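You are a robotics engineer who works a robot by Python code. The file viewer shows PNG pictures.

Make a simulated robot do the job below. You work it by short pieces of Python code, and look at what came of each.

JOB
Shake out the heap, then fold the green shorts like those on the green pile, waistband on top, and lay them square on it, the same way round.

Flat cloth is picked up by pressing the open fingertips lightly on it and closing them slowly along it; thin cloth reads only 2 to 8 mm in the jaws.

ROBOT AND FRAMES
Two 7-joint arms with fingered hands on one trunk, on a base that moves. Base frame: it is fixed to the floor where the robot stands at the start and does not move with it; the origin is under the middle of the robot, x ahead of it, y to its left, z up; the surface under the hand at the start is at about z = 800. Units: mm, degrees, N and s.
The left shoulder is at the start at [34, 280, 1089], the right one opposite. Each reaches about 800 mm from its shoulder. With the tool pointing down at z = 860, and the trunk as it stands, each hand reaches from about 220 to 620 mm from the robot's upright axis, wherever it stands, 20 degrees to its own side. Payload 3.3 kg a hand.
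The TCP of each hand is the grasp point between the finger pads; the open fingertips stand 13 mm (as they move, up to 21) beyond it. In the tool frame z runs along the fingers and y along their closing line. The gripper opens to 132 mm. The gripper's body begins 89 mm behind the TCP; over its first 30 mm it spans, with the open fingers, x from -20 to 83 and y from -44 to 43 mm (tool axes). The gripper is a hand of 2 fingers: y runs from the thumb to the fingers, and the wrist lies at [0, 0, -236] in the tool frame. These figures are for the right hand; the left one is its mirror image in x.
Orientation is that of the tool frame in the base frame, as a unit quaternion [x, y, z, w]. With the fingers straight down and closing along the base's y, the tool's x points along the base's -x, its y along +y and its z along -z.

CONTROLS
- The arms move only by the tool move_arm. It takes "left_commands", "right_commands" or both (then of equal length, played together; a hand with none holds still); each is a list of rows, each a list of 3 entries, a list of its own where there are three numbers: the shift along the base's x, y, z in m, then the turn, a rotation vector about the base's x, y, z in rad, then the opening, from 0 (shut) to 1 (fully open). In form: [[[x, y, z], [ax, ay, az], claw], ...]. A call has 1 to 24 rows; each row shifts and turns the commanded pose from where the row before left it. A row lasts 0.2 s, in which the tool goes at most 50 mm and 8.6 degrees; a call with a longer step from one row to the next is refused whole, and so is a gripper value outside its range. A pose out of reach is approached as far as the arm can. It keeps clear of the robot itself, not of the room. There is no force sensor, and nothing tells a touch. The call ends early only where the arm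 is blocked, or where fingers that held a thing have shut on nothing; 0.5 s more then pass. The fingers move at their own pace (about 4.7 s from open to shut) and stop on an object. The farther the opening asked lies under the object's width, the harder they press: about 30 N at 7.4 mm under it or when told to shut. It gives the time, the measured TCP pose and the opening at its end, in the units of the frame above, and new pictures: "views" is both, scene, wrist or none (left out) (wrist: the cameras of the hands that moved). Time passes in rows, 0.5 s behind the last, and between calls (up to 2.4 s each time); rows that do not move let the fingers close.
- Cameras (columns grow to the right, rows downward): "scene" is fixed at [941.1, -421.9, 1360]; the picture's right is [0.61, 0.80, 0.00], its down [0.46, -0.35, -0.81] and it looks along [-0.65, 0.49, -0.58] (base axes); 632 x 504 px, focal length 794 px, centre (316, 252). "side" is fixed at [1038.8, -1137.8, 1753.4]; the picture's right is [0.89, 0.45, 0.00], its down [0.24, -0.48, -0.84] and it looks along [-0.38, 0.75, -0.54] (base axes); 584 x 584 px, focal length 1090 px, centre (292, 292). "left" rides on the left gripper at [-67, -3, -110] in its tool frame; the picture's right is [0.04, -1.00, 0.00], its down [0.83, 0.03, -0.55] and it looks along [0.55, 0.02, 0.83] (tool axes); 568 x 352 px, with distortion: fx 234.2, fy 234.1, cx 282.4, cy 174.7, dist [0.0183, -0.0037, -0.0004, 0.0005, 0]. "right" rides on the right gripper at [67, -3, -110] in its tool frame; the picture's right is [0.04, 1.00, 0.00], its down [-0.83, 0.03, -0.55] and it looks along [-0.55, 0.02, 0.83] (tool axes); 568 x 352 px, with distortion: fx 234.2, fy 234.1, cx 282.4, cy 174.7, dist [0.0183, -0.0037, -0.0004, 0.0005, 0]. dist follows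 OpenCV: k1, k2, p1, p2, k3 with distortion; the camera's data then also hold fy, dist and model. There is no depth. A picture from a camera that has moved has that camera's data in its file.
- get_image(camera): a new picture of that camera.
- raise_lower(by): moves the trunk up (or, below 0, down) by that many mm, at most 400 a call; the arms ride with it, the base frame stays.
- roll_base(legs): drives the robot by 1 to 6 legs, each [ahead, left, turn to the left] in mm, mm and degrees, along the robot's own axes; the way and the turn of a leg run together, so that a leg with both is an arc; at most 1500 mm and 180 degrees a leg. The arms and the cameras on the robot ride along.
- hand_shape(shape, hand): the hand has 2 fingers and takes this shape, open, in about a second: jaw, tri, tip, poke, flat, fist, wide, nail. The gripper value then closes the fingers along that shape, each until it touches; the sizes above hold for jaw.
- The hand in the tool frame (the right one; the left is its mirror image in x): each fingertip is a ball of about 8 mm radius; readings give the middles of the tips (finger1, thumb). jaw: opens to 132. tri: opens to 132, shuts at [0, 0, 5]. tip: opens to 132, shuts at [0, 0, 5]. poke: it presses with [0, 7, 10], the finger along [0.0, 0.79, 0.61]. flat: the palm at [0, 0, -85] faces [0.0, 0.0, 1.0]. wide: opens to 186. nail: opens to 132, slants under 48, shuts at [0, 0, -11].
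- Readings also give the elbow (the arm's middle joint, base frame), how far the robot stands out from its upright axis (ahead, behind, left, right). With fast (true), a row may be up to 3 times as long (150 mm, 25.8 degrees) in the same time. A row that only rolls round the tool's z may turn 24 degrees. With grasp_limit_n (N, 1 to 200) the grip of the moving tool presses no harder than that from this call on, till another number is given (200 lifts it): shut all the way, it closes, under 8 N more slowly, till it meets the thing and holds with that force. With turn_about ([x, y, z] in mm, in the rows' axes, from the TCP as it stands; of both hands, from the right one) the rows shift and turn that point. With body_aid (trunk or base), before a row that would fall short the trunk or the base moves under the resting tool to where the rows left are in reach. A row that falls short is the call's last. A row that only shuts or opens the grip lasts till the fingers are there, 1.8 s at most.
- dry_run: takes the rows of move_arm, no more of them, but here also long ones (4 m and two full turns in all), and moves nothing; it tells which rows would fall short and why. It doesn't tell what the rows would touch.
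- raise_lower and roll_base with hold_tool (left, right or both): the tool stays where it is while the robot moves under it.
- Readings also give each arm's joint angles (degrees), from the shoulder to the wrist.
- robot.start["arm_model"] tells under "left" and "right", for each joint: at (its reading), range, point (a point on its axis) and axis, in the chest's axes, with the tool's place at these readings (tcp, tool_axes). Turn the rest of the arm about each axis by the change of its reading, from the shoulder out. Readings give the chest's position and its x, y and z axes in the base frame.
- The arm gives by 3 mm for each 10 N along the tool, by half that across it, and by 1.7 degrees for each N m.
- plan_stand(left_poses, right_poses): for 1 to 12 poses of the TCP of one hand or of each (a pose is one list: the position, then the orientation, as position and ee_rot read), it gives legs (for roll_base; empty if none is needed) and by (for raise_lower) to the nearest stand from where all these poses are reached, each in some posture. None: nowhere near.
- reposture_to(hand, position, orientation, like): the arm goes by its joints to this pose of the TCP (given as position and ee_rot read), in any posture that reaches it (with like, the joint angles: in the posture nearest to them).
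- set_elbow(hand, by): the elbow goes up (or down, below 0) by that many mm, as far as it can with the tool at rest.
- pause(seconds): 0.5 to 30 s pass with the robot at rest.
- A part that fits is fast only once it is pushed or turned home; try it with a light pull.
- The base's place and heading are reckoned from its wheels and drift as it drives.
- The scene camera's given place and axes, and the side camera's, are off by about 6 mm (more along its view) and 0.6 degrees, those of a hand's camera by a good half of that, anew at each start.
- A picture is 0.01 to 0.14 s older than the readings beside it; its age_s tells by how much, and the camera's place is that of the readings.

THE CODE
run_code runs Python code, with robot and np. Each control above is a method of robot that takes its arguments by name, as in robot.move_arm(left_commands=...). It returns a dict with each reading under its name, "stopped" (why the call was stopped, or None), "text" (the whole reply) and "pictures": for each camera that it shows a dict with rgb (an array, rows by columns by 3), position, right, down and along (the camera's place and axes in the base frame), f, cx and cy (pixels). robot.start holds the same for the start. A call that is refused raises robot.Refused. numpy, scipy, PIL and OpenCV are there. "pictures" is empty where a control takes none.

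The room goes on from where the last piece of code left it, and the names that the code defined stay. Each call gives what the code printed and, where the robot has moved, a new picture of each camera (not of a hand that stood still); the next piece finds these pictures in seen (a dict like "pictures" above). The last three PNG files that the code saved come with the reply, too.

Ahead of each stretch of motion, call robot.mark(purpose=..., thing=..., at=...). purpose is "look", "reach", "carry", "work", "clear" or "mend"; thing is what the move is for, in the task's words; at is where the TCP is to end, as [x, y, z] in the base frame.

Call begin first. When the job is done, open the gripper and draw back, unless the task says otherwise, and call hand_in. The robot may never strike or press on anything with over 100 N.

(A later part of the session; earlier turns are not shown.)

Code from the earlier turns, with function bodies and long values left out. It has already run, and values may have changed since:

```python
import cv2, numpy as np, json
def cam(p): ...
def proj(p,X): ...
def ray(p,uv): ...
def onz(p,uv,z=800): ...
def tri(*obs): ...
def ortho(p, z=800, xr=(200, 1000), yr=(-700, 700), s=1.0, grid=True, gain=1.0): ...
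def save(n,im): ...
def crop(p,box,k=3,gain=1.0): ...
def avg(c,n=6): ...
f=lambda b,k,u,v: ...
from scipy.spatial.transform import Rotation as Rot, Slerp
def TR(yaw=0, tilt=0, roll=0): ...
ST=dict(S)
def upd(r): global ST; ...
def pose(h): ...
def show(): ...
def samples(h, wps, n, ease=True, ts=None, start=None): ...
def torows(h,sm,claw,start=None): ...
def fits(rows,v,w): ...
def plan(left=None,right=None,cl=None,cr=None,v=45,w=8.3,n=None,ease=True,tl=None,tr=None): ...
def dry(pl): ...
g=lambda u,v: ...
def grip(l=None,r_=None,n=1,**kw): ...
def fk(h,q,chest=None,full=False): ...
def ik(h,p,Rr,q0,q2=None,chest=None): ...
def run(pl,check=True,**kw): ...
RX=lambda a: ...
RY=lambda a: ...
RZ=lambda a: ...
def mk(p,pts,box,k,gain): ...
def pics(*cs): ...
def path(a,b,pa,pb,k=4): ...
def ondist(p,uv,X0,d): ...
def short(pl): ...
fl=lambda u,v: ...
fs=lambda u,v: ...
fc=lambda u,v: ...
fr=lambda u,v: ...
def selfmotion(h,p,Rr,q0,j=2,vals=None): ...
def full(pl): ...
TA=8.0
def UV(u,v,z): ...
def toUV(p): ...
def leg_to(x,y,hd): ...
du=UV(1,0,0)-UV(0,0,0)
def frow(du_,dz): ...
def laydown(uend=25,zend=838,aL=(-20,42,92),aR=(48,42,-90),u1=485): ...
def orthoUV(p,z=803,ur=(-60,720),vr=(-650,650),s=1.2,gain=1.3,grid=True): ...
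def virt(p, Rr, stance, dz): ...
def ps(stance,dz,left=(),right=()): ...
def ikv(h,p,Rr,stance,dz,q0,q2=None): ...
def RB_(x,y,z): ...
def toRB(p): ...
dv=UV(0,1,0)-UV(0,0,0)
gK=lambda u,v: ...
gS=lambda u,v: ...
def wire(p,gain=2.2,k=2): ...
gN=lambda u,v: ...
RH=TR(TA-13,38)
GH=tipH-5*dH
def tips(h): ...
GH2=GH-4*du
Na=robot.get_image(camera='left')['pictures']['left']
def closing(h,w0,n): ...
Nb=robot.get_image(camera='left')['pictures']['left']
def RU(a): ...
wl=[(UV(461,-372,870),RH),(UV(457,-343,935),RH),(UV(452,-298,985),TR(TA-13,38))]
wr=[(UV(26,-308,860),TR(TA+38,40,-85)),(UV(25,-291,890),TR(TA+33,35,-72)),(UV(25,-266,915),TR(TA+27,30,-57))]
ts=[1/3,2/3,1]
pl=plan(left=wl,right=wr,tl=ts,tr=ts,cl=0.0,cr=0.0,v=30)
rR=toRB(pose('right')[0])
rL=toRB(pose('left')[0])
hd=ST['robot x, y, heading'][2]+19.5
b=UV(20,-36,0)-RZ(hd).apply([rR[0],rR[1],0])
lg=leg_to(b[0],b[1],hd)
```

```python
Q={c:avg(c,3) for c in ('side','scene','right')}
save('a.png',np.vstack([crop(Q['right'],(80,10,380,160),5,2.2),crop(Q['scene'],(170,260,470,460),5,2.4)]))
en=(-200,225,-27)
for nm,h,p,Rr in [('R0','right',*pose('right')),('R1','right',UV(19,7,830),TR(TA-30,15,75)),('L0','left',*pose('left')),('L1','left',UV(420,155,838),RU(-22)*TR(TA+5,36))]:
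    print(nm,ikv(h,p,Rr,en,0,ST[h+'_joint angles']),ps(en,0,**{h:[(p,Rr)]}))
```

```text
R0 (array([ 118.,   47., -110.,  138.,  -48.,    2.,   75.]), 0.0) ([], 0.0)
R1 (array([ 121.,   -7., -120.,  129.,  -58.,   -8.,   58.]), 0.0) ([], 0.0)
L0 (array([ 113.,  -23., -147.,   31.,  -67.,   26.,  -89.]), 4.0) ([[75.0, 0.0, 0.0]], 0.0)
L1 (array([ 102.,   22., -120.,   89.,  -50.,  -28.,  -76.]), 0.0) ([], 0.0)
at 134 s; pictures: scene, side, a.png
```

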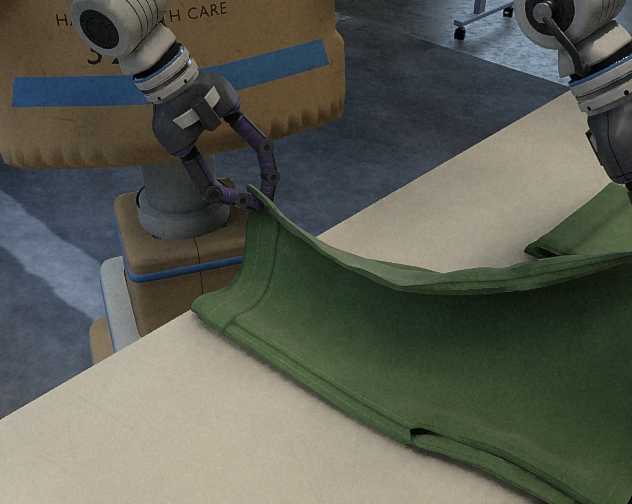

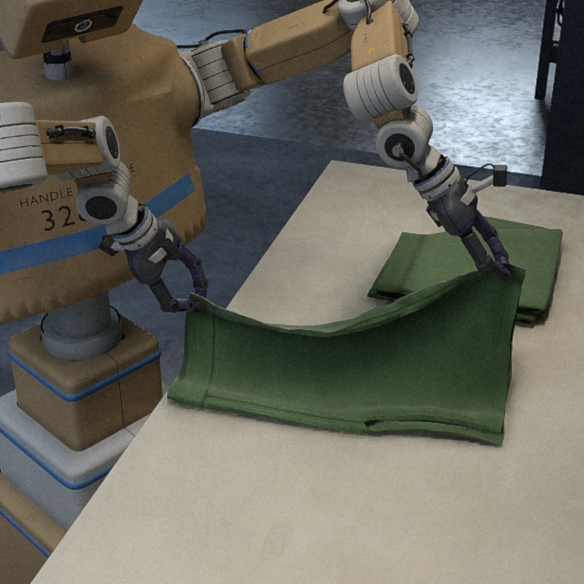

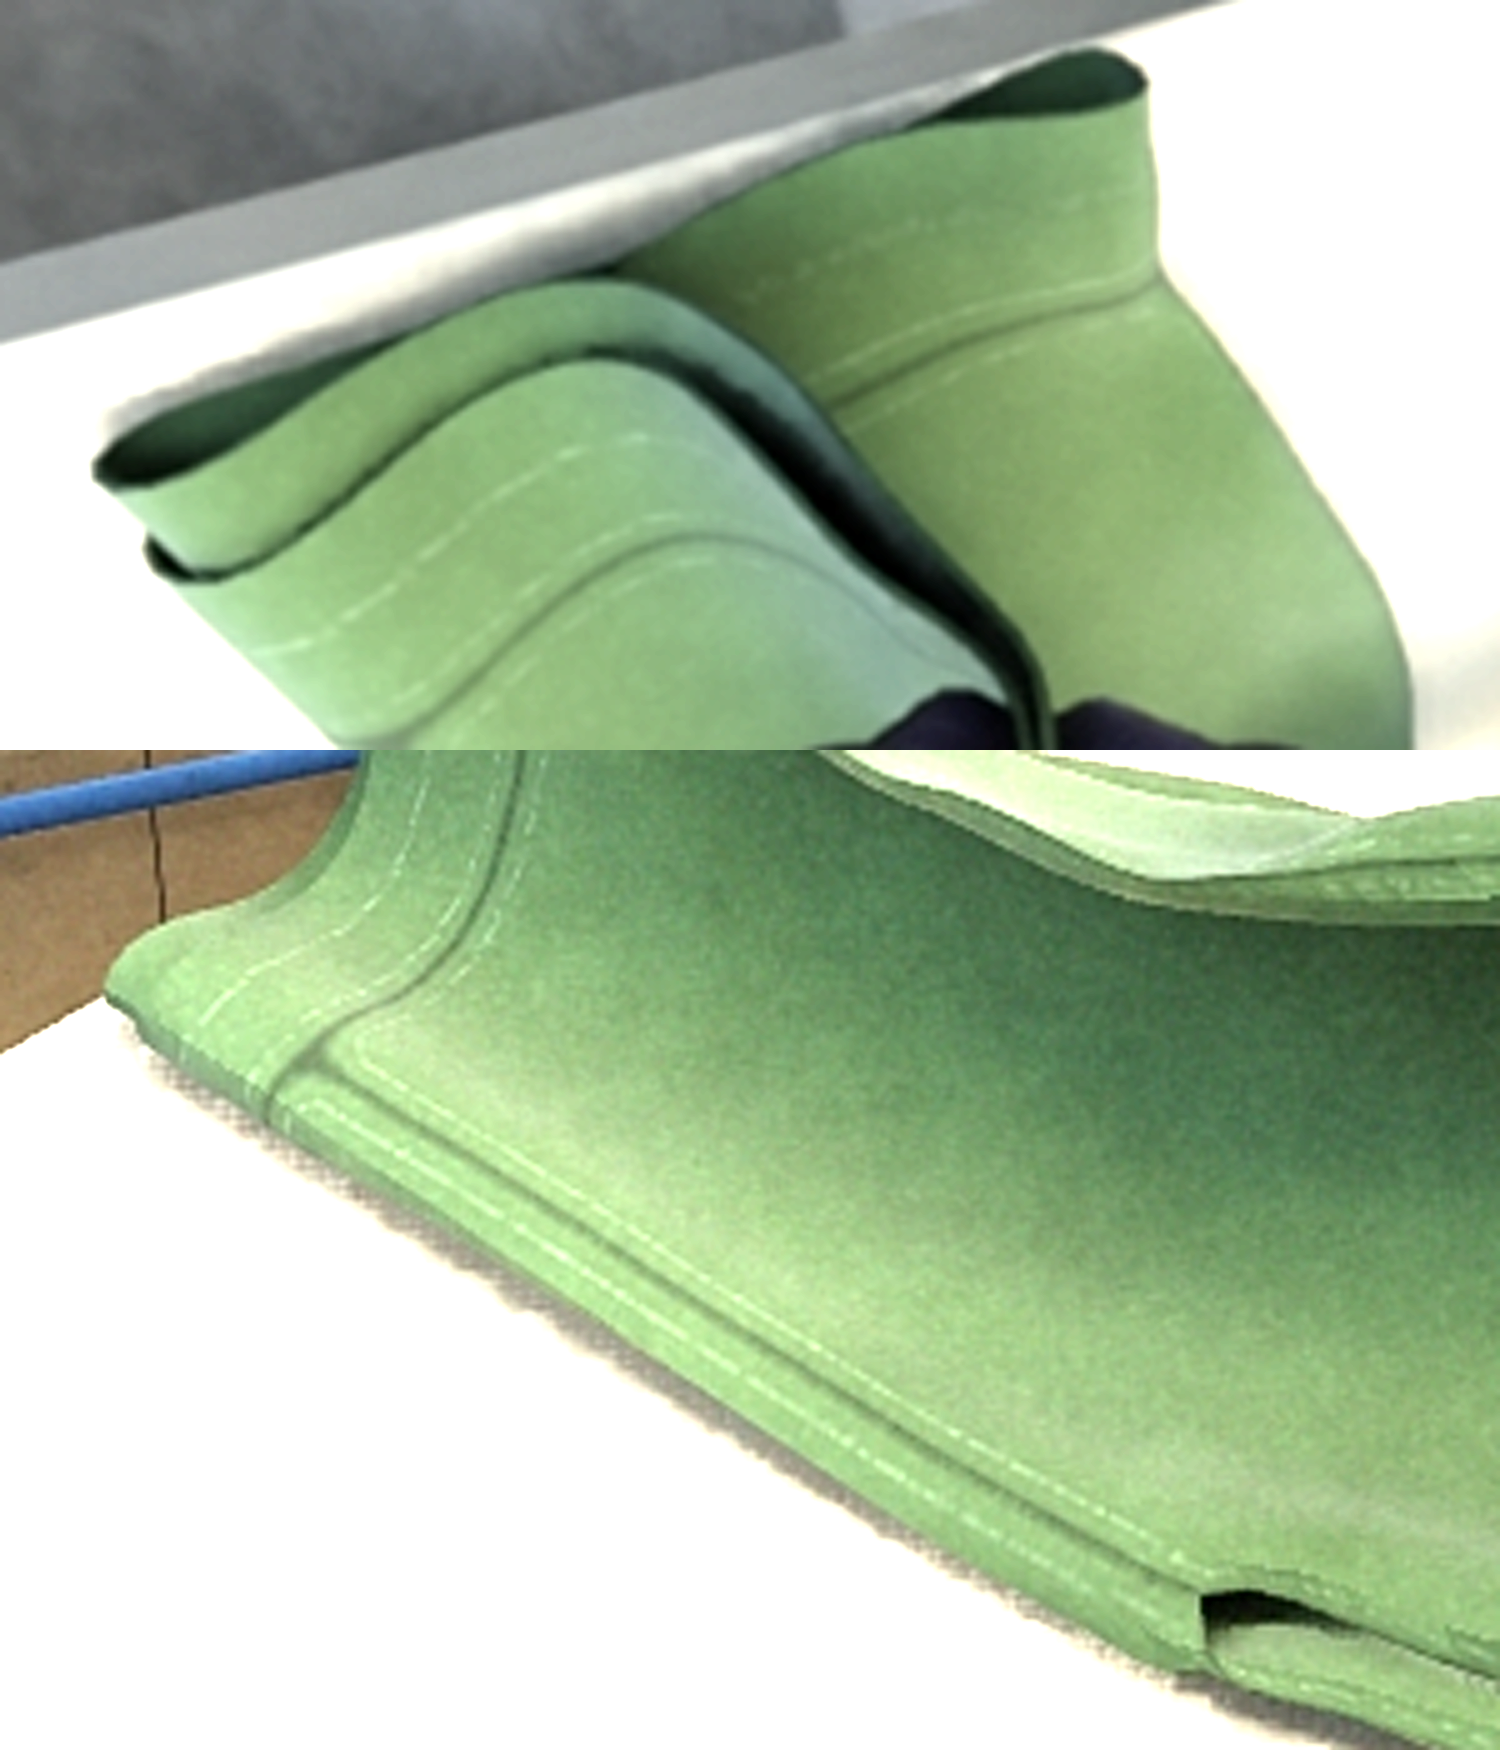

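```python
for en in [(-195,260,-38),(-190,240,-35),(-200,240,-35)]:
  print(en)
  for nm,h,p,Rr in [('R0','right',*pose('right')),('R1','right',UV(19,7,830),TR(TA-25,14,70)),('L0','left',*pose('left')),('L1','left',UV(420,155,838),RU(-22)*TR(TA+5,36)),
                    ('Rm','right',UV(283,-100,814),TR(TA+5,25)),('Lm','left',UV(256,130,814),TR(TA+5,15))]:
    print('  ',nm,ikv(h,p,Rr,en,0,ST[h+'_joint angles']),ps(en,0,**{h:[(p,Rr)]}))
```

```text
(-195, 260, -38)
   R0 (array([ 117.,   38., -113.,  122.,  -43.,   12.,   61.]), 0.0) ([], 0.0)
   R1 (array([ 121.,   -5., -123.,  121.,  -50.,   -5.,   37.]), 0.0) ([], 0.0)
   L0 (array([ 114.,   -9., -129.,   41.,  -80.,    7.,  -89.]), 0.0) ([[75.0, 0.0, 0.0]], 0.0)
   L1 (array([ 108.,   29., -127.,  100.,  -54.,  -31.,  -62.]), 0.0) ([], 0.0)
   Rm (array([  90.,  -23., -147.,   17.,  -29.,   41.,   35.]), 0.4) ([[75.0, 75.0, 0.0]], -100.0)
   Lm (array([ 103.,    9., -113.,   92.,  -77.,   -2.,  -54.]), 0.0) ([], 0.0)
(-190, 240, -35)
   R0 (array([ 117.,   41., -111.,  129.,  -44.,    8.,   67.]), 0.0) ([], 0.0)
   R1 (array([ 121.,   -6., -121.,  125.,  -53.,   -6.,   45.]), 0.0) ([], 0.0)
   L0 (array([ 116.,   -9., -126.,   45.,  -80.,    6.,  -88.]), 0.0) ([[75.0, 0.0, 0.0]], 0.0)
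   L1 (array([ 110.,   26., -132.,  101.,  -49.,  -30.,  -61.]), 0.0) ([], 0.0)
   Rm (array([  93.,  -12., -118.,   35.,  -48.,   17.,   19.]), 0.0) ([[75.0, 0.0, 0.0]], -100.0)
   Lm (array([ 104.,    8., -114.,   94.,  -76.,   -2.,  -54.]), 0.0) ([], 0.0)
(-200, 240, -35)
   R0 (array([ 117.,   39., -112.,  127.,  -44.,    8.,   66.]), 0.0) ([], 0.0)
   R1 (array([ 121.,   -7., -121.,  122.,  -52.,   -5.,   44.]), 0.0) ([], 0.0)
   L0 (array([ 114.,  -10., -126.,   40.,  -80.,    5.,  -92.]), 0.0) ([[75.0, 0.0, 0.0]], 0.0)
   L1 (array([ 109.,   28., -130.,   99.,  -49.,  -30.,  -65.]), 0.0) ([], 0.0)
   Rm (array([  93.,  -17., -129.,   28.,  -42.,   26.,   25.]), 0.0) ([[75.0, 0.0, 0.0]], -100.0)
   Lm (array([ 104.,    8., -114.,   93.,  -75.,   -2.,  -56.]), 0.0) ([], 0.0)
at 134 s; pictures: scene, side
```

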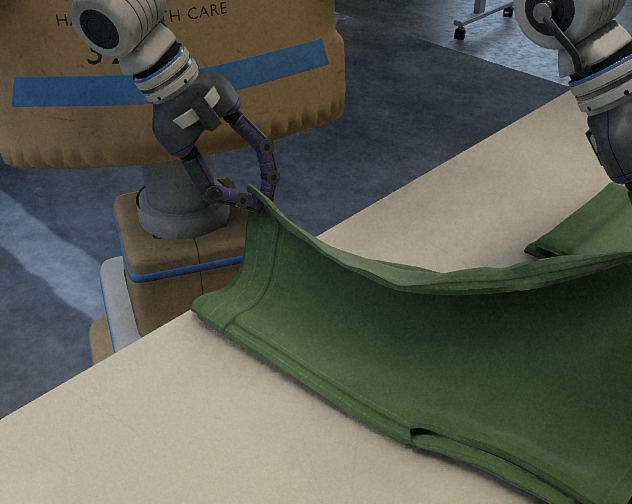

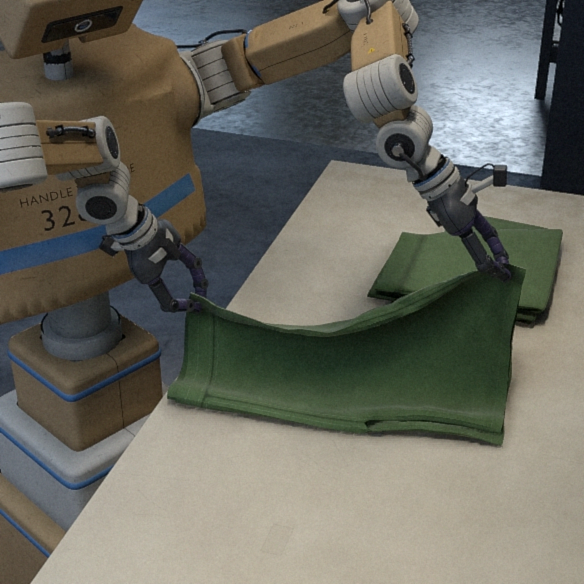

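```python
en=(-188,228,-35)
b=UV(en[0],en[1],0); lg=leg_to(b[0],b[1],TA+en[2]); print(lg)
r=upd(robot.roll_base(legs=[lg],hold_tool='both')); show(); print([l for l in r['text'].split('\n') if 'short' in l or 'reach' in l or 'bump' in l])
print(toUV(pose('right')[0]),toUV(pose('left')[0]),toUV(ST['robot x, y, heading']))
Q={c:avg(c,3) for c in ('side','scene','right','left')}
save('a.png',np.hstack([orthoUV(Q['right'],z=808,ur=(-40,540),vr=(-220,260),s=1.5,gain=1.9),orthoUV(Q['left'],z=808,ur=(-40,540),vr=(-220,260),s=1.5,gain=1.9),orthoUV(Q['side'],z=808,ur=(-40,540),vr=(-220,260),s=1.5,gain=1.5)]))
```

```text
[-77.8, 192.2, -9.1]
left [720.2 131.5 984.8] z [ 0.6   0.16 -0.79] y [-0.25  0.97  0.  ] w 8.0 tips [[0.5, 6.9, 3.7], [0.6, -9.3, 2.6]] q [117.7, -4.0, -122.1, 55.3, -81.7, 1.4, -83.8] elb [459.0, 273.0, 1245.0]
right [328.2 -40.1 915.5] z [ 0.28  0.41 -0.87] y [-0.03  0.91  0.42] w 0.0 tips [[0.0, 8.8, 6.2], [-0.8, -5.7, 6.2]] q [116.5, 39.8, -108.8, 131.5, -45.7, 6.1, 70.1] elb [111.0, -315.0, 1225.0]
clock 138.4 stopped None base [84.0, 196.7, -26.8] chest [99.1, 189.6, 1135.6]
[]
[ 21.4 -43.5] [433.4  71.9] [-187.5  225. ]
at 139 s; pictures: scene, right, side
```

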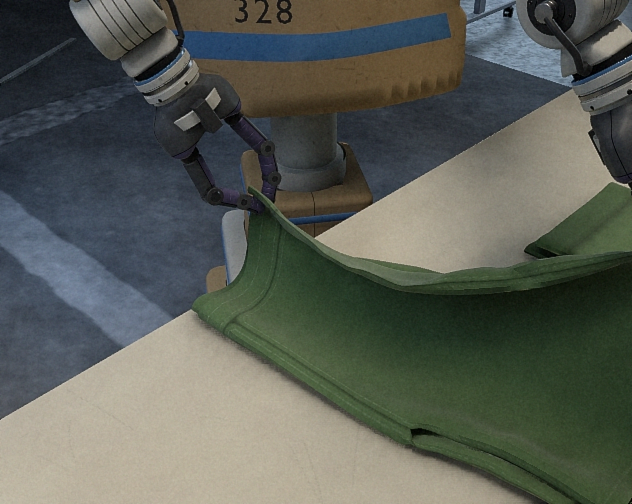

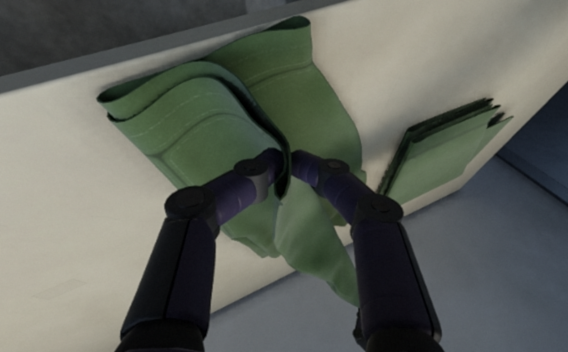

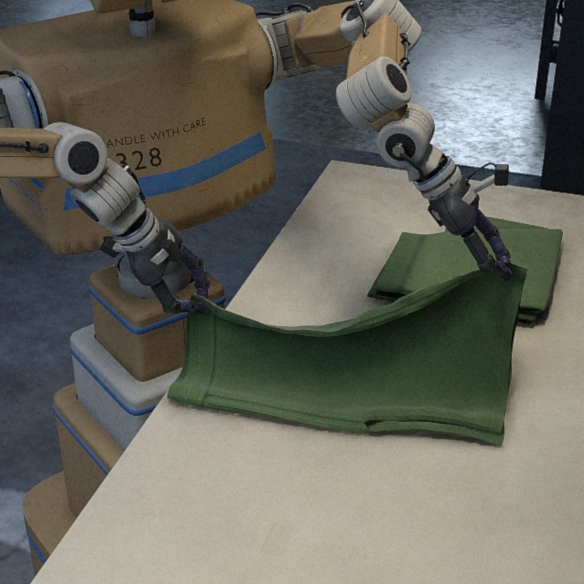

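View /workdir/runs/start0/a.png

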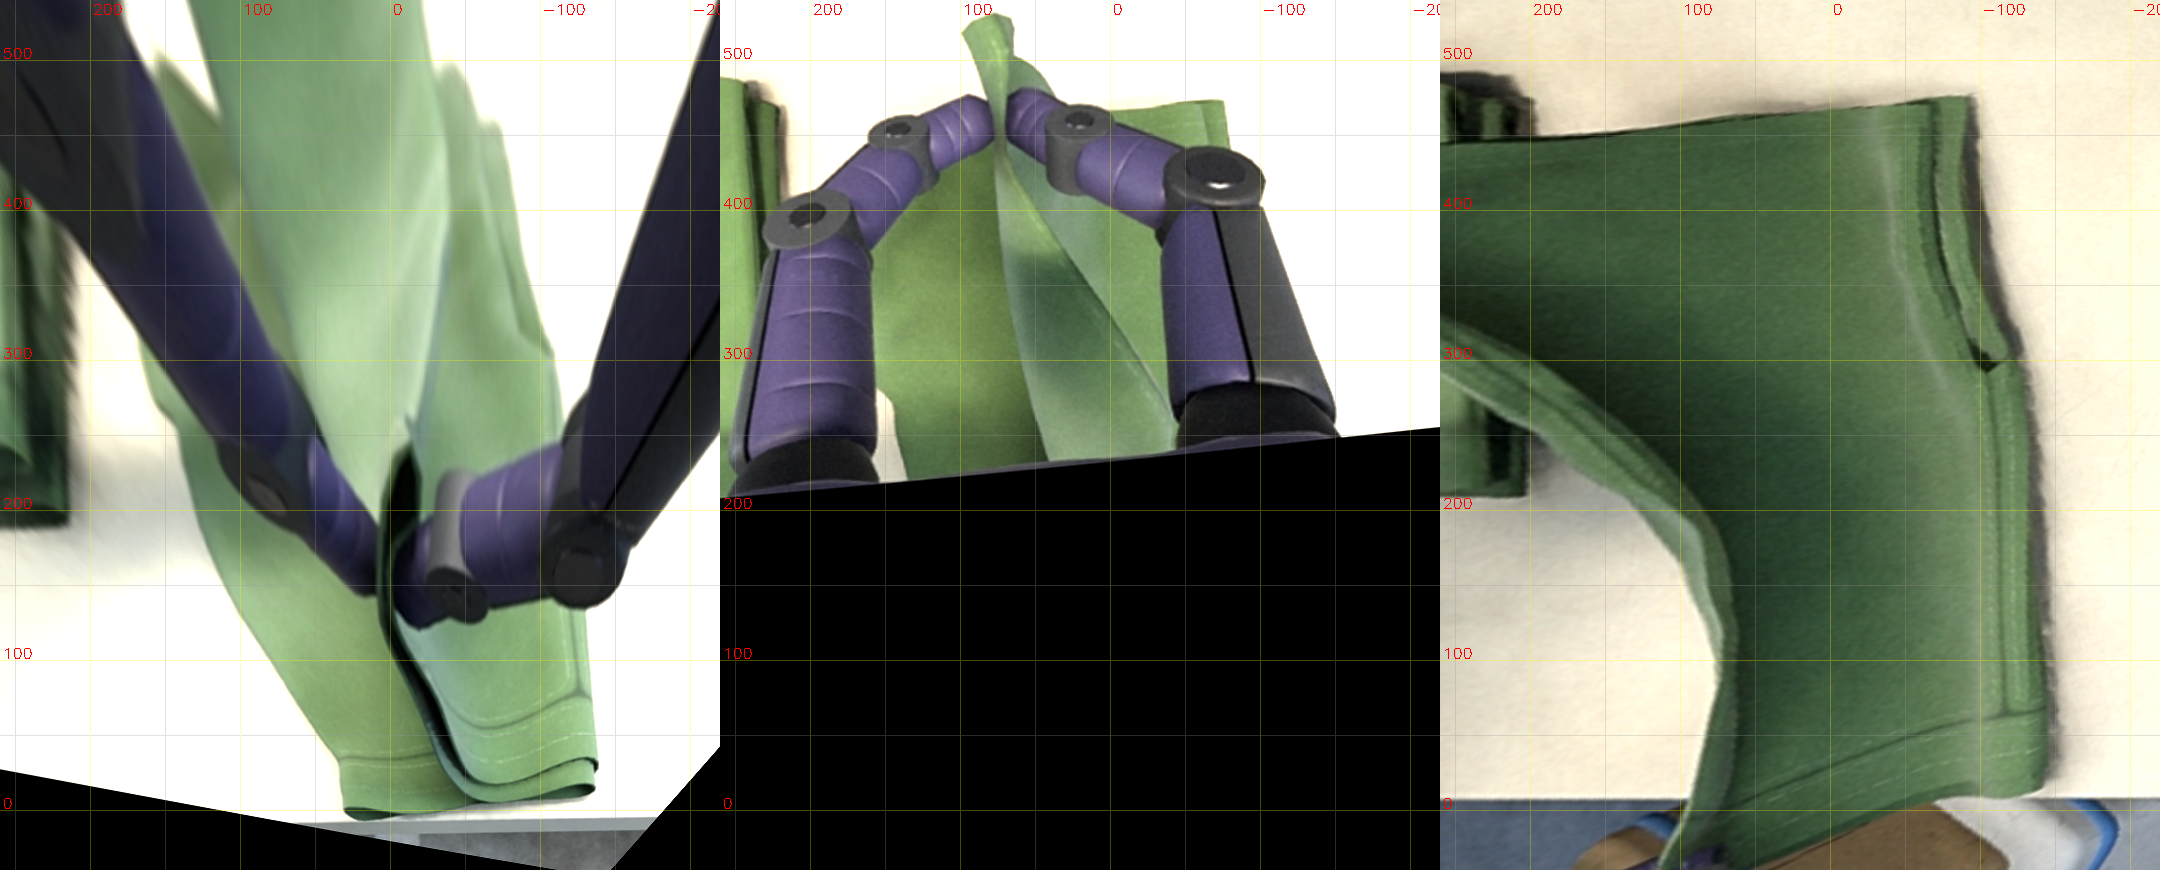

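```python
RL1=RU(-24)*TR(TA+6,35); RR1=TR(TA-25,16,70)
wl=[(UV(431,112,952),RU(-8)*TR(TA+7,37)),(UV(428,150,895),RU(-17)*TR(TA+6,36)),(UV(425,166,840),RL1)]
wr=[(UV(19,-16,897),TR(TA+20,24,-10)),(UV(18,8,865),TR(TA-5,19,32)),(UV(18,18,831),RR1)]
pl=plan(left=wl,right=wr,tl=ts,tr=ts,cl=0.0,cr=0.0,v=25,w=7.5)
print(len(pl['left_commands']),full(pl))
r=run(pl); show()
Q={c:avg(c,3) for c in ('side','scene','right','left')}
save('b.png',np.hstack([orthoUV(Q['scene'],z=812,ur=(-40,540),vr=(-220,260),s=1.5,gain=1.6),orthoUV(Q['side'],z=812,ur=(-40,540),vr=(-220,260),s=1.5,gain=1.5)]))
```

```text
13 every row is in reach
left [698.2 224.7 839.8] z [ 0.6  -0.2  -0.77] y [-0.23  0.88 -0.41] w 7.8 tips [[0.5, 6.9, 3.7], [0.6, -9.3, 2.6]] q [106.8, 37.5, -122.9, 107.1, -52.9, -34.4, -67.5] elb [527.0, 466.0, 1180.0]
right [316.7  21.7 832.4] z [ 0.26 -0.08 -0.96] y [-0.76  0.59 -0.25] w 0.0 tips [[0.0, 8.8, 6.2], [-0.8, -5.7, 6.2]] q [117.8, -10.1, -112.7, 127.2, -62.6, -8.7, 54.2] elb [252.0, -115.0, 1245.0]
clock 142.6 stopped None base [84.0, 196.5, -26.8] chest [99.6, 192.2, 1134.8]
at 143 s; pictures: scene, right, left, side, b.png
```

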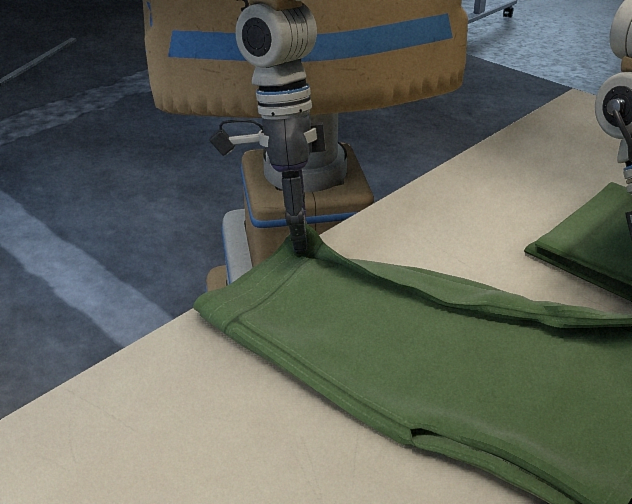

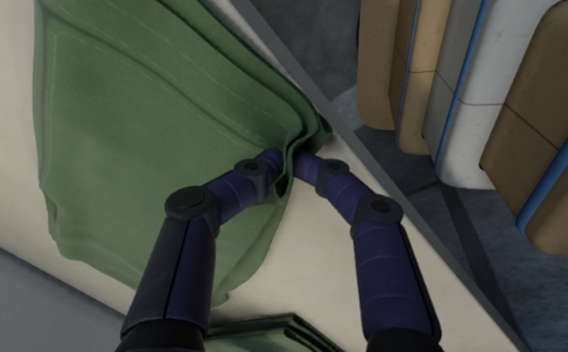

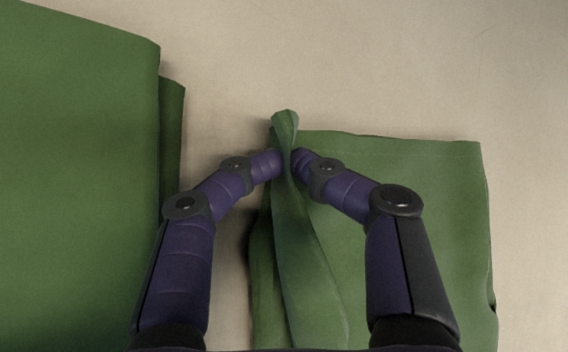

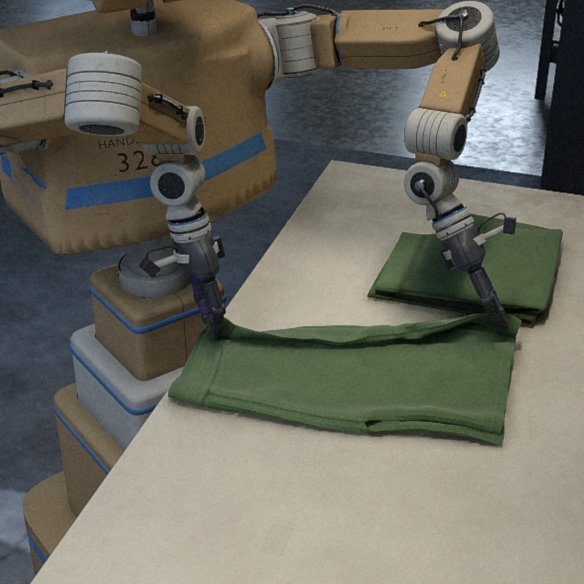

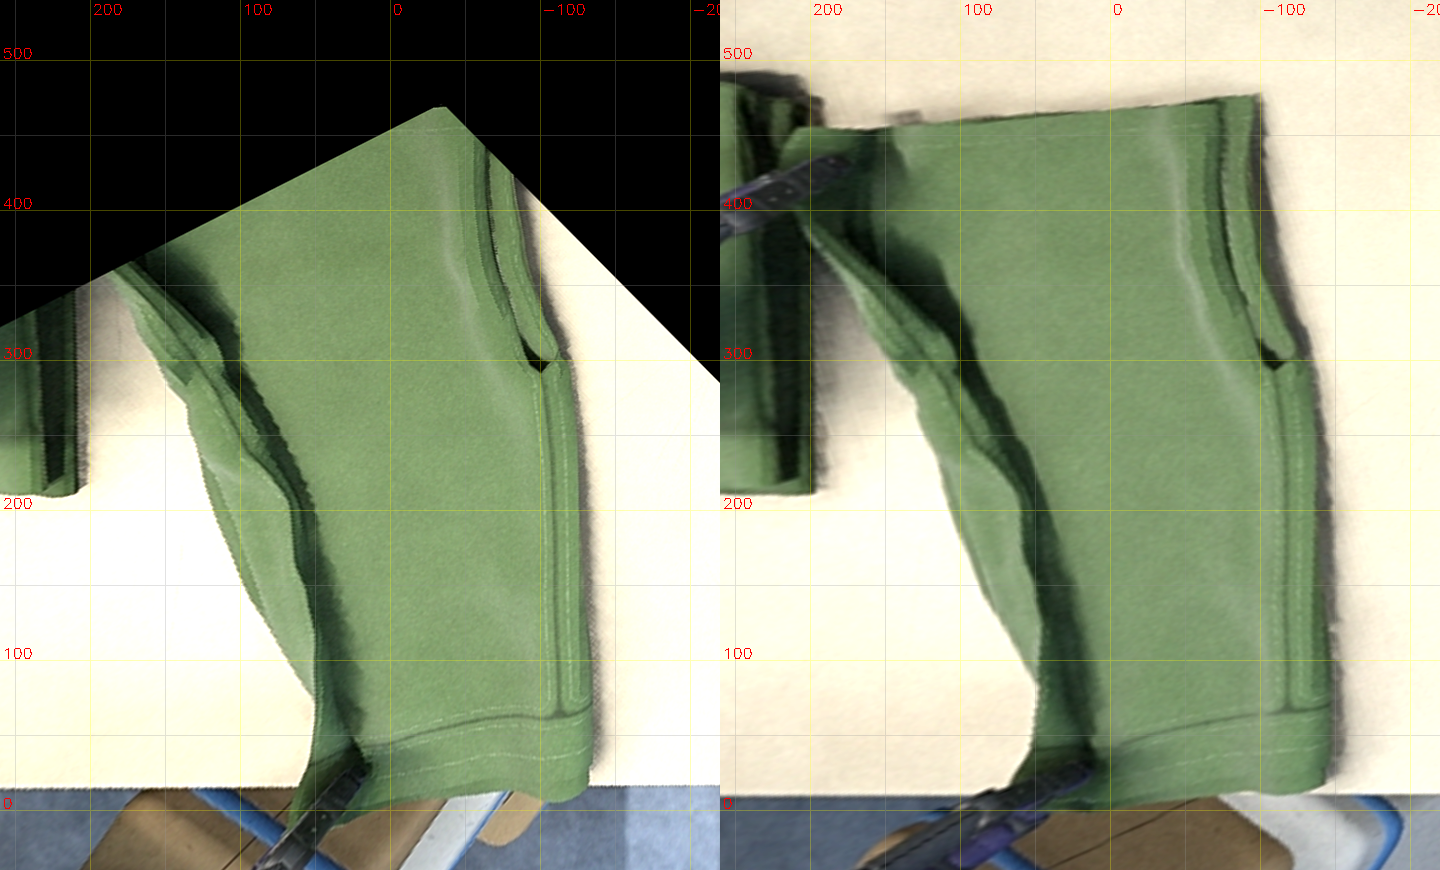

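```python
pL,RLc=pose('left'); pR,RRc=pose('right')
Z=np.array([0,0,1.])
oR=(-0.45*du+0.89*dv)
sl=[(pL+dv*(10*t)-du*(5*t)-Z*(2*t),RLc) for t in np.arange(1,6)/5]
sr=[(pR+oR*(7*t),RRc) for t in np.arange(1,6)/5]
sl+=samples('left',[(pL+dv*30-du*12+Z*22,RLc),(pL+dv*36-du*60+Z*110,RU(-10)*TR(TA+4,30))],7,True,[0.45,1],start=sl[-1])
sr+=samples('right',[(pR+oR*16+Z*24,RRc),(pR+du*10-dv*10+Z*110,TR(TA-10,18,45))],7,True,[0.45,1],start=sr[-1])
pl={'left_commands':torows('left',sl,0.2),'right_commands':torows('right',sr,0.2)}
print(fits(pl['left_commands'],50,8.6),fits(pl['right_commands'],50,8.6),full(pl))
robot.mark(purpose='clear',thing='corners of the green shorts',at=sl[-1][0].tolist())
r=run(pl); show()
Q={c:avg(c,3) for c in ('side','scene','right','left')}
save('b.png',np.hstack([orthoUV(Q['scene'],z=812,ur=(-40,540),vr=(-220,260),s=1.5,gain=1.6),orthoUV(Q['side'],z=812,ur=(-40,540),vr=(-220,260),s=1.5,gain=1.5)]))
```

```text
True True every row is in reach
left [633.2 251.3 949.7] z [ 0.51 -0.05 -0.86] y [-0.21  0.96 -0.18] w 27.5 tips [[0.4, 21.2, 5.3], [-0.1, -21.9, 4.8]] q [131.1, 30.9, -122.4, 119.6, -73.0, -6.9, -55.0] elb [489.0, 452.0, 1286.0]
right [328.5  13.1 941.6] z [ 0.31 -0.01 -0.95] y [-0.65  0.73 -0.22] w 28.2 tips [[0.1, 21.0, 4.5], [0.5, -22.0, 3.9]] q [131.8, 4.1, -99.9, 131.2, -63.0, 6.9, 59.3] elb [194.0, -164.0, 1316.0]
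clock 145.4 stopped None base [84.0, 196.6, -26.8] chest [99.0, 191.9, 1134.8]
at 145 s; pictures: scene, right, left, side, b.png
```

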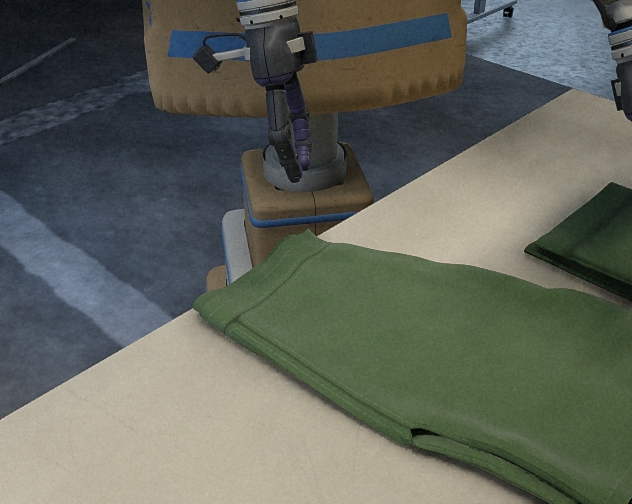

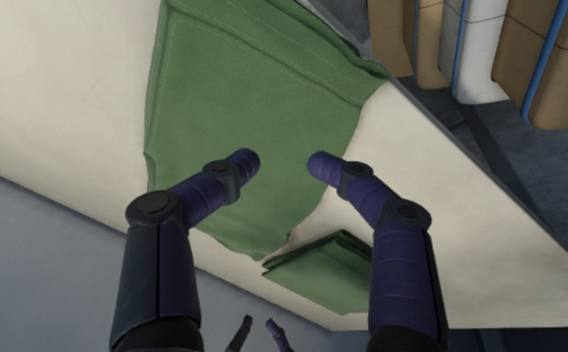

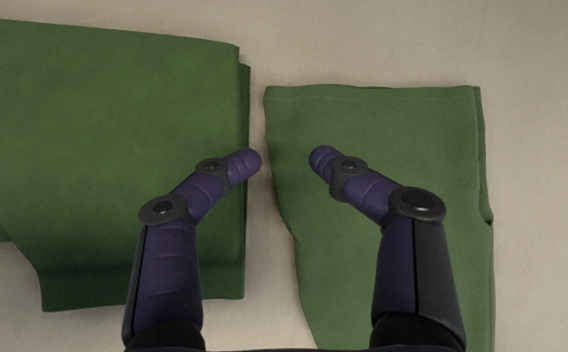

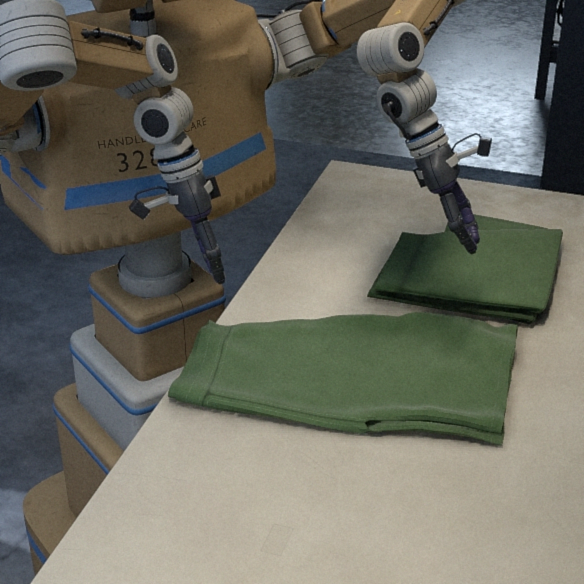

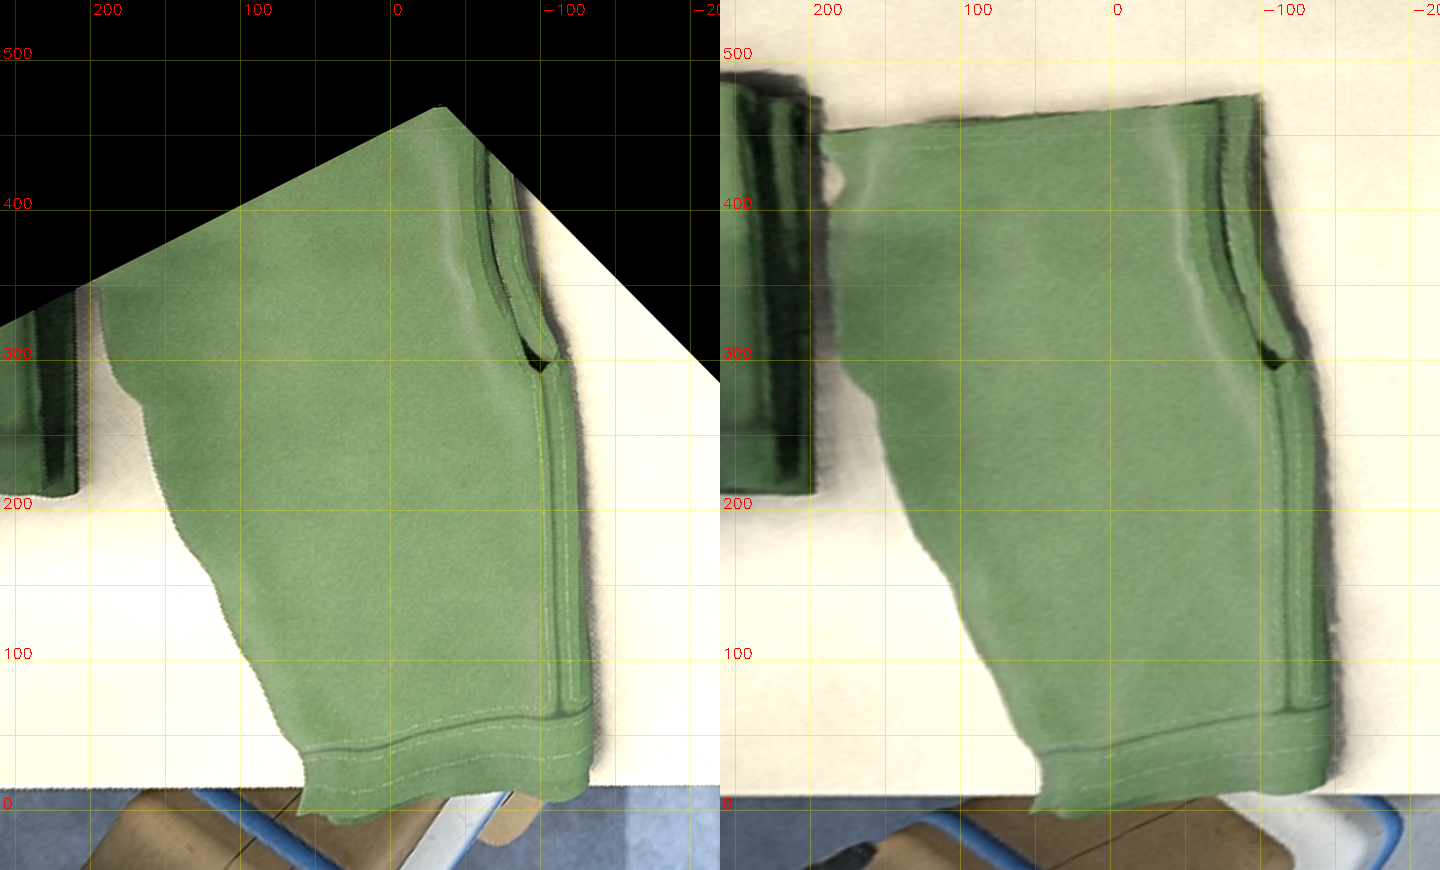

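```python
save('a.png',np.hstack([orthoUV(Q['left'],z=814,ur=(100,540),vr=(-180,560),s=1.8,gain=1.9)]))
save('b.png',np.hstack([orthoUV(Q['right'],z=812,ur=(-40,500),vr=(-180,300),s=1.8,gain=1.9),cv2.resize(crop(Q['right'],(240,20,420,280),4,2.2),(673,972))]))
```

```text
at 145 s; pictures: a.png, b.png
```

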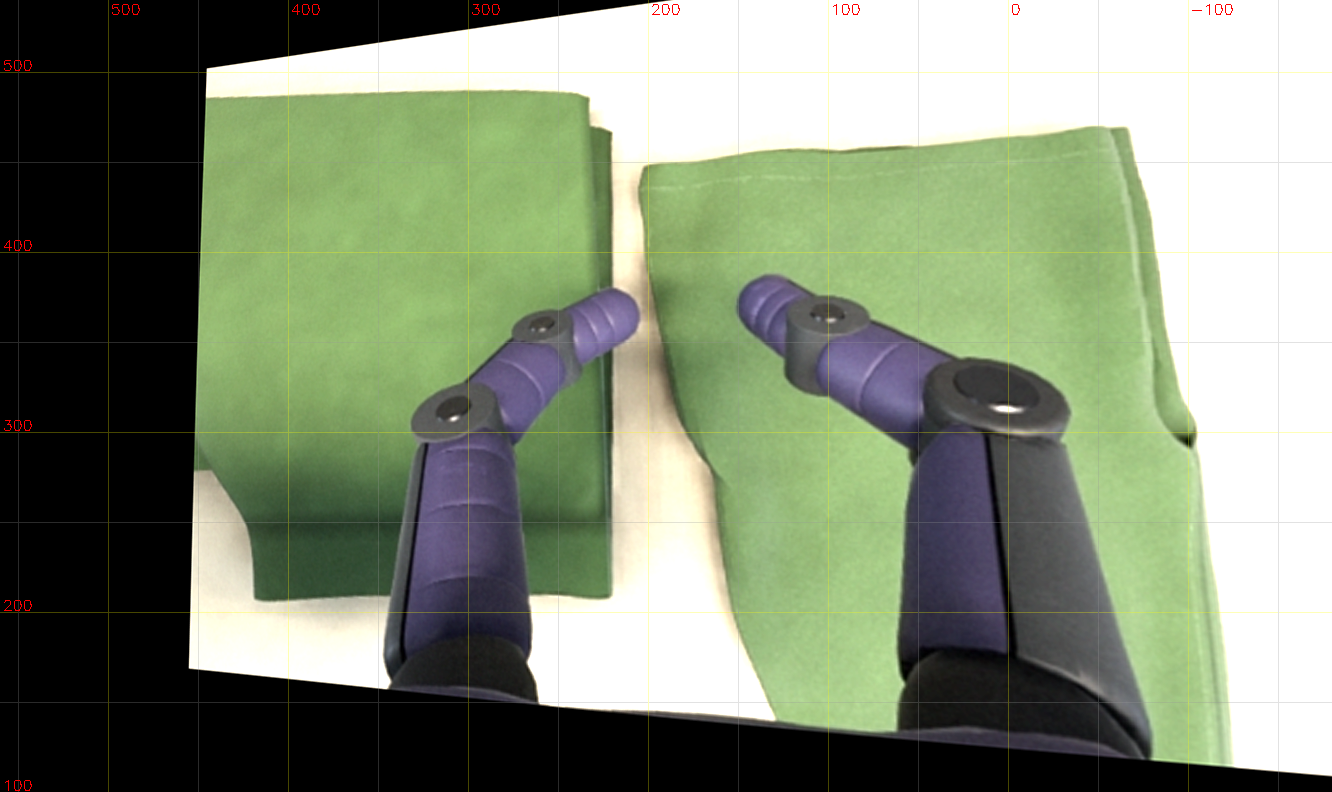

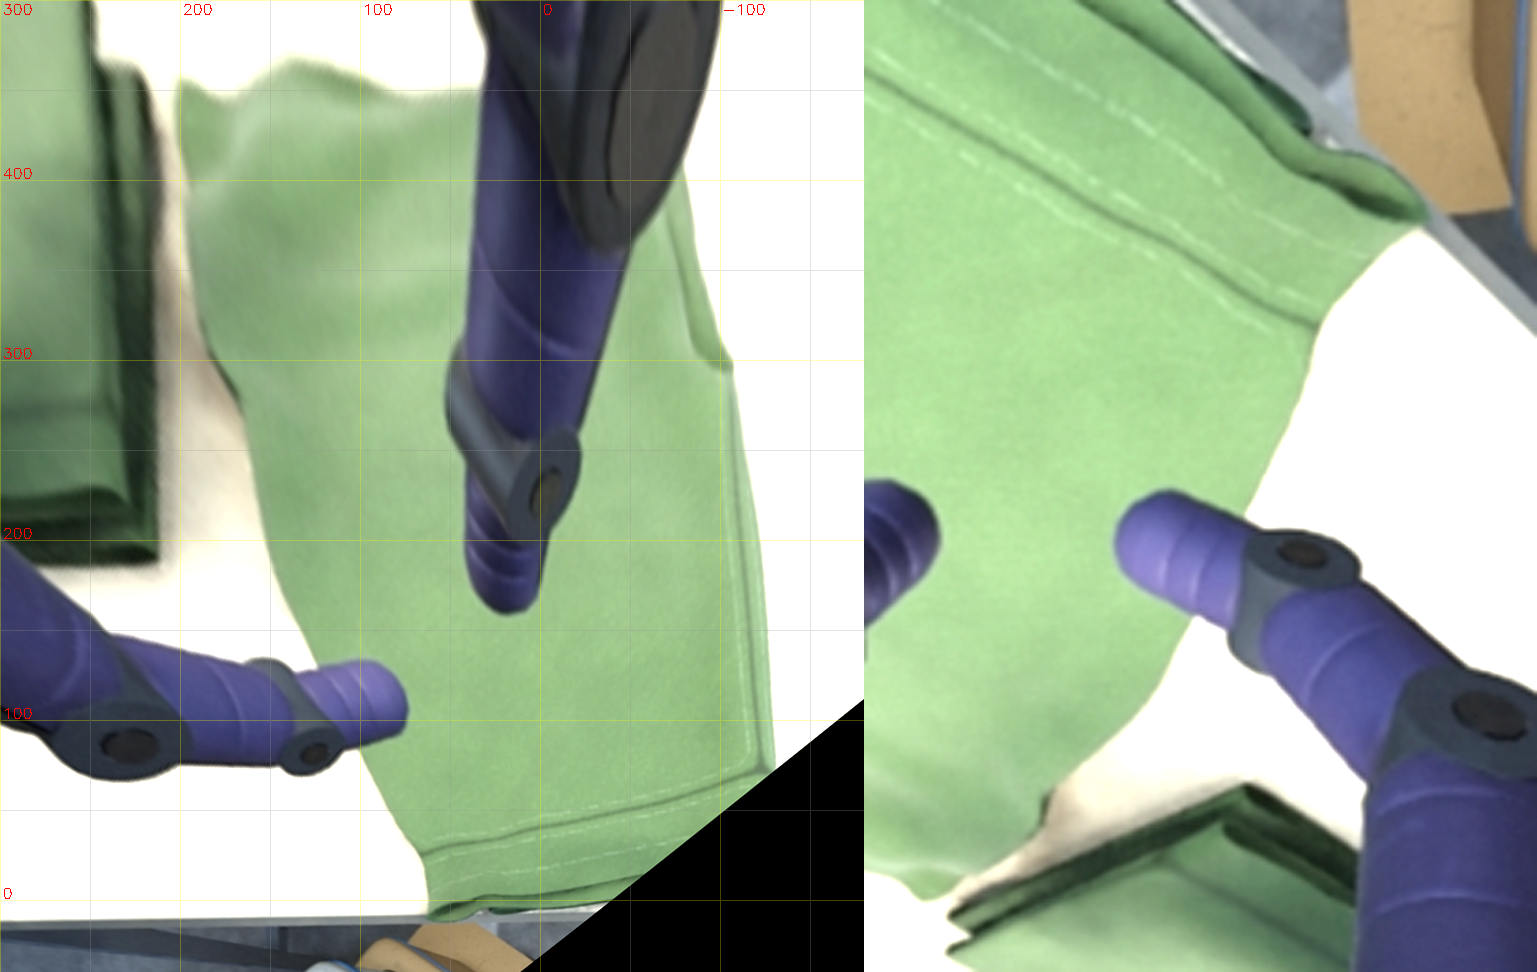

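```python
im=crop(Q['right'],(340,0,568,352),4,3.0).copy()
for (u,v,col) in [(50,640,(255,0,0)),(50,560,(255,255,0))]:
    for z in np.arange(0,780,30):
        a=proj(Q['right'],UV(u,v,z)); cv2.circle(im,(int((a[0]-340)*4),int(a[1]*4)),3 if z else 7,col,-1)
im2=orthoUV(Q['right'],z=0,ur=(-500,400),vr=(-100,1200),s=0.7,gain=3.2)
save('a.png',im); save('b.png',im2); print(toUV(Q['right']['position']),Q['right']['position'])
```

```text
[-55.8 -25.9] [ 249.3  -33.4 1032.7]
at 145 s; pictures: a.png, b.png
```

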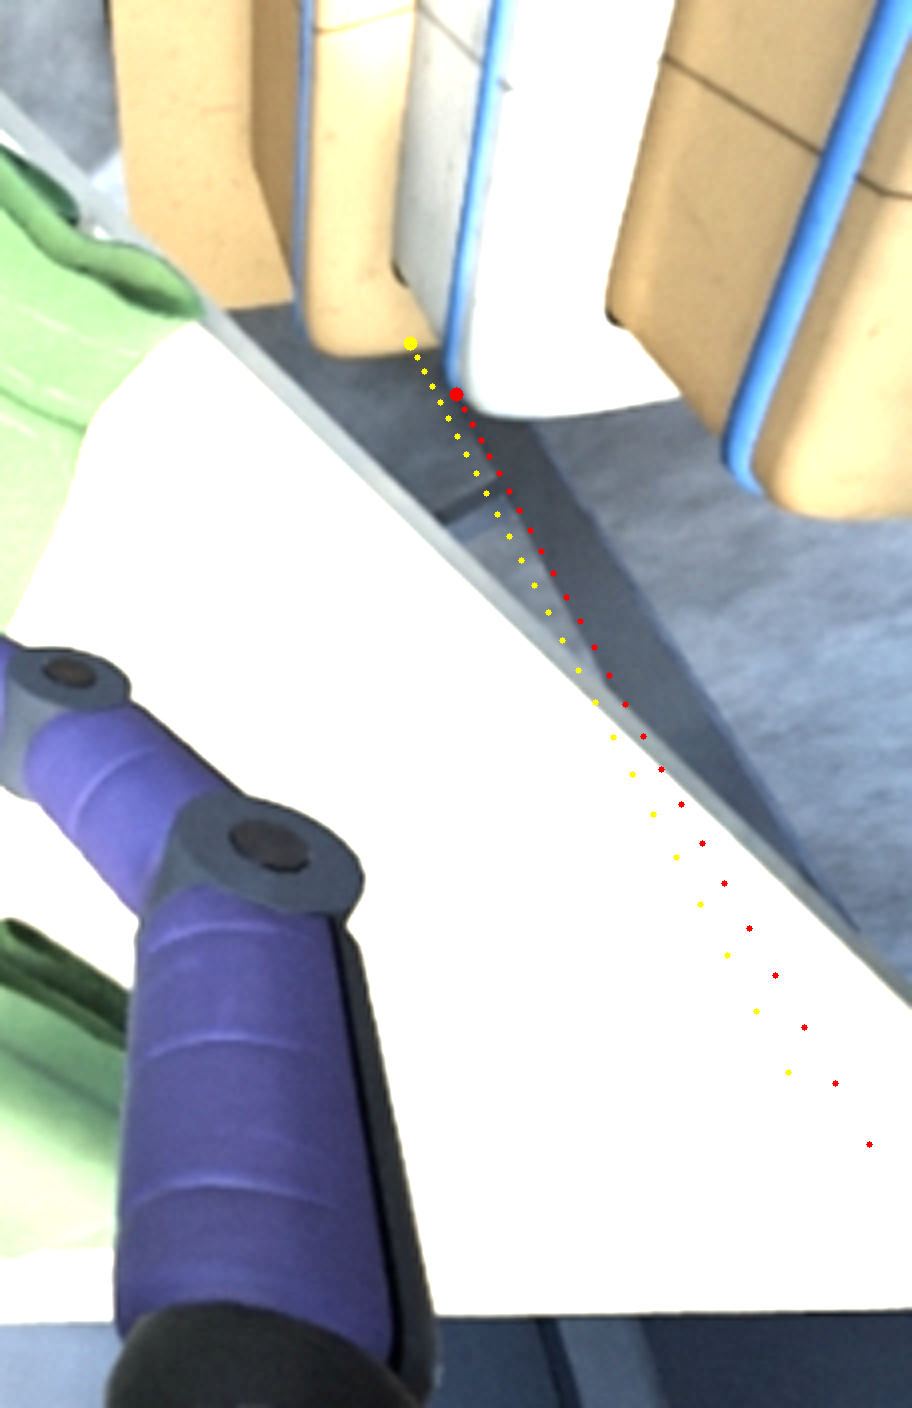

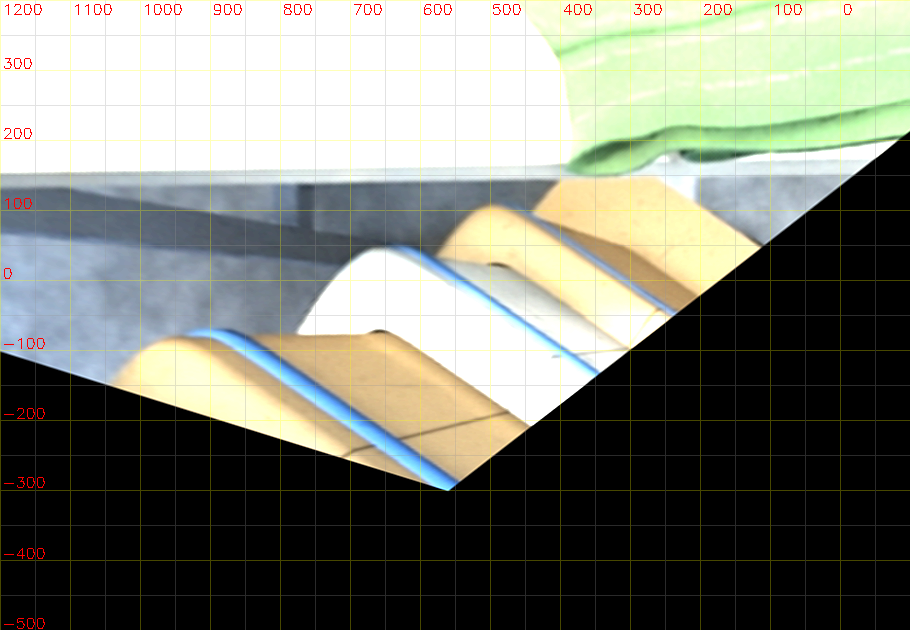

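```python
en=(-195,65,-4)
b=UV(en[0],en[1],0); lg=leg_to(b[0],b[1],TA+en[2]); print(lg)
robot.mark(purpose='reach',thing='green shorts (both ends of the cross-fold line)',at=UV(250,132,815).tolist())
r=upd(robot.roll_base(legs=[lg])); show()
print(toUV(pose('right')[0]),toUV(pose('left')[0]),toUV(ST['robot x, y, heading']))
M_=pose('right')[1].as_matrix(); print('right cam az',np.degrees(np.arctan2(M_[1,0],M_[0,0]))-TA)
```

```text
[46.6, -155.2, 30.8]
left [542.9 364.1 950. ] z [ 0.46  0.22 -0.86] y [-0.67  0.72 -0.17] w 27.5 tips [[0.4, 21.2, 5.3], [-0.1, -21.9, 4.8]] q [131.1, 30.9, -122.4, 119.5, -73.0, -6.9, -55.2] elb [317.0, 462.0, 1286.0]
right [401.4   3.4 941.5] z [ 0.27  0.15 -0.95] y [-0.93  0.3  -0.22] w 28.2 tips [[0.1, 21.0, 4.5], [0.5, -22.0, 3.9]] q [131.8, 4.0, -99.9, 131.4, -63.0, 6.9, 59.5] elb [377.0, -217.0, 1316.0]
clock 147.4 stopped None base [102.6, 37.6, 3.6] chest [113.5, 40.2, 1134.9]
[ 99.9 -10.6] [290.2 326.9] [-191.2   64.8]
right cam az -112.77084877131776
at 147 s; pictures: scene, right, left, side
```

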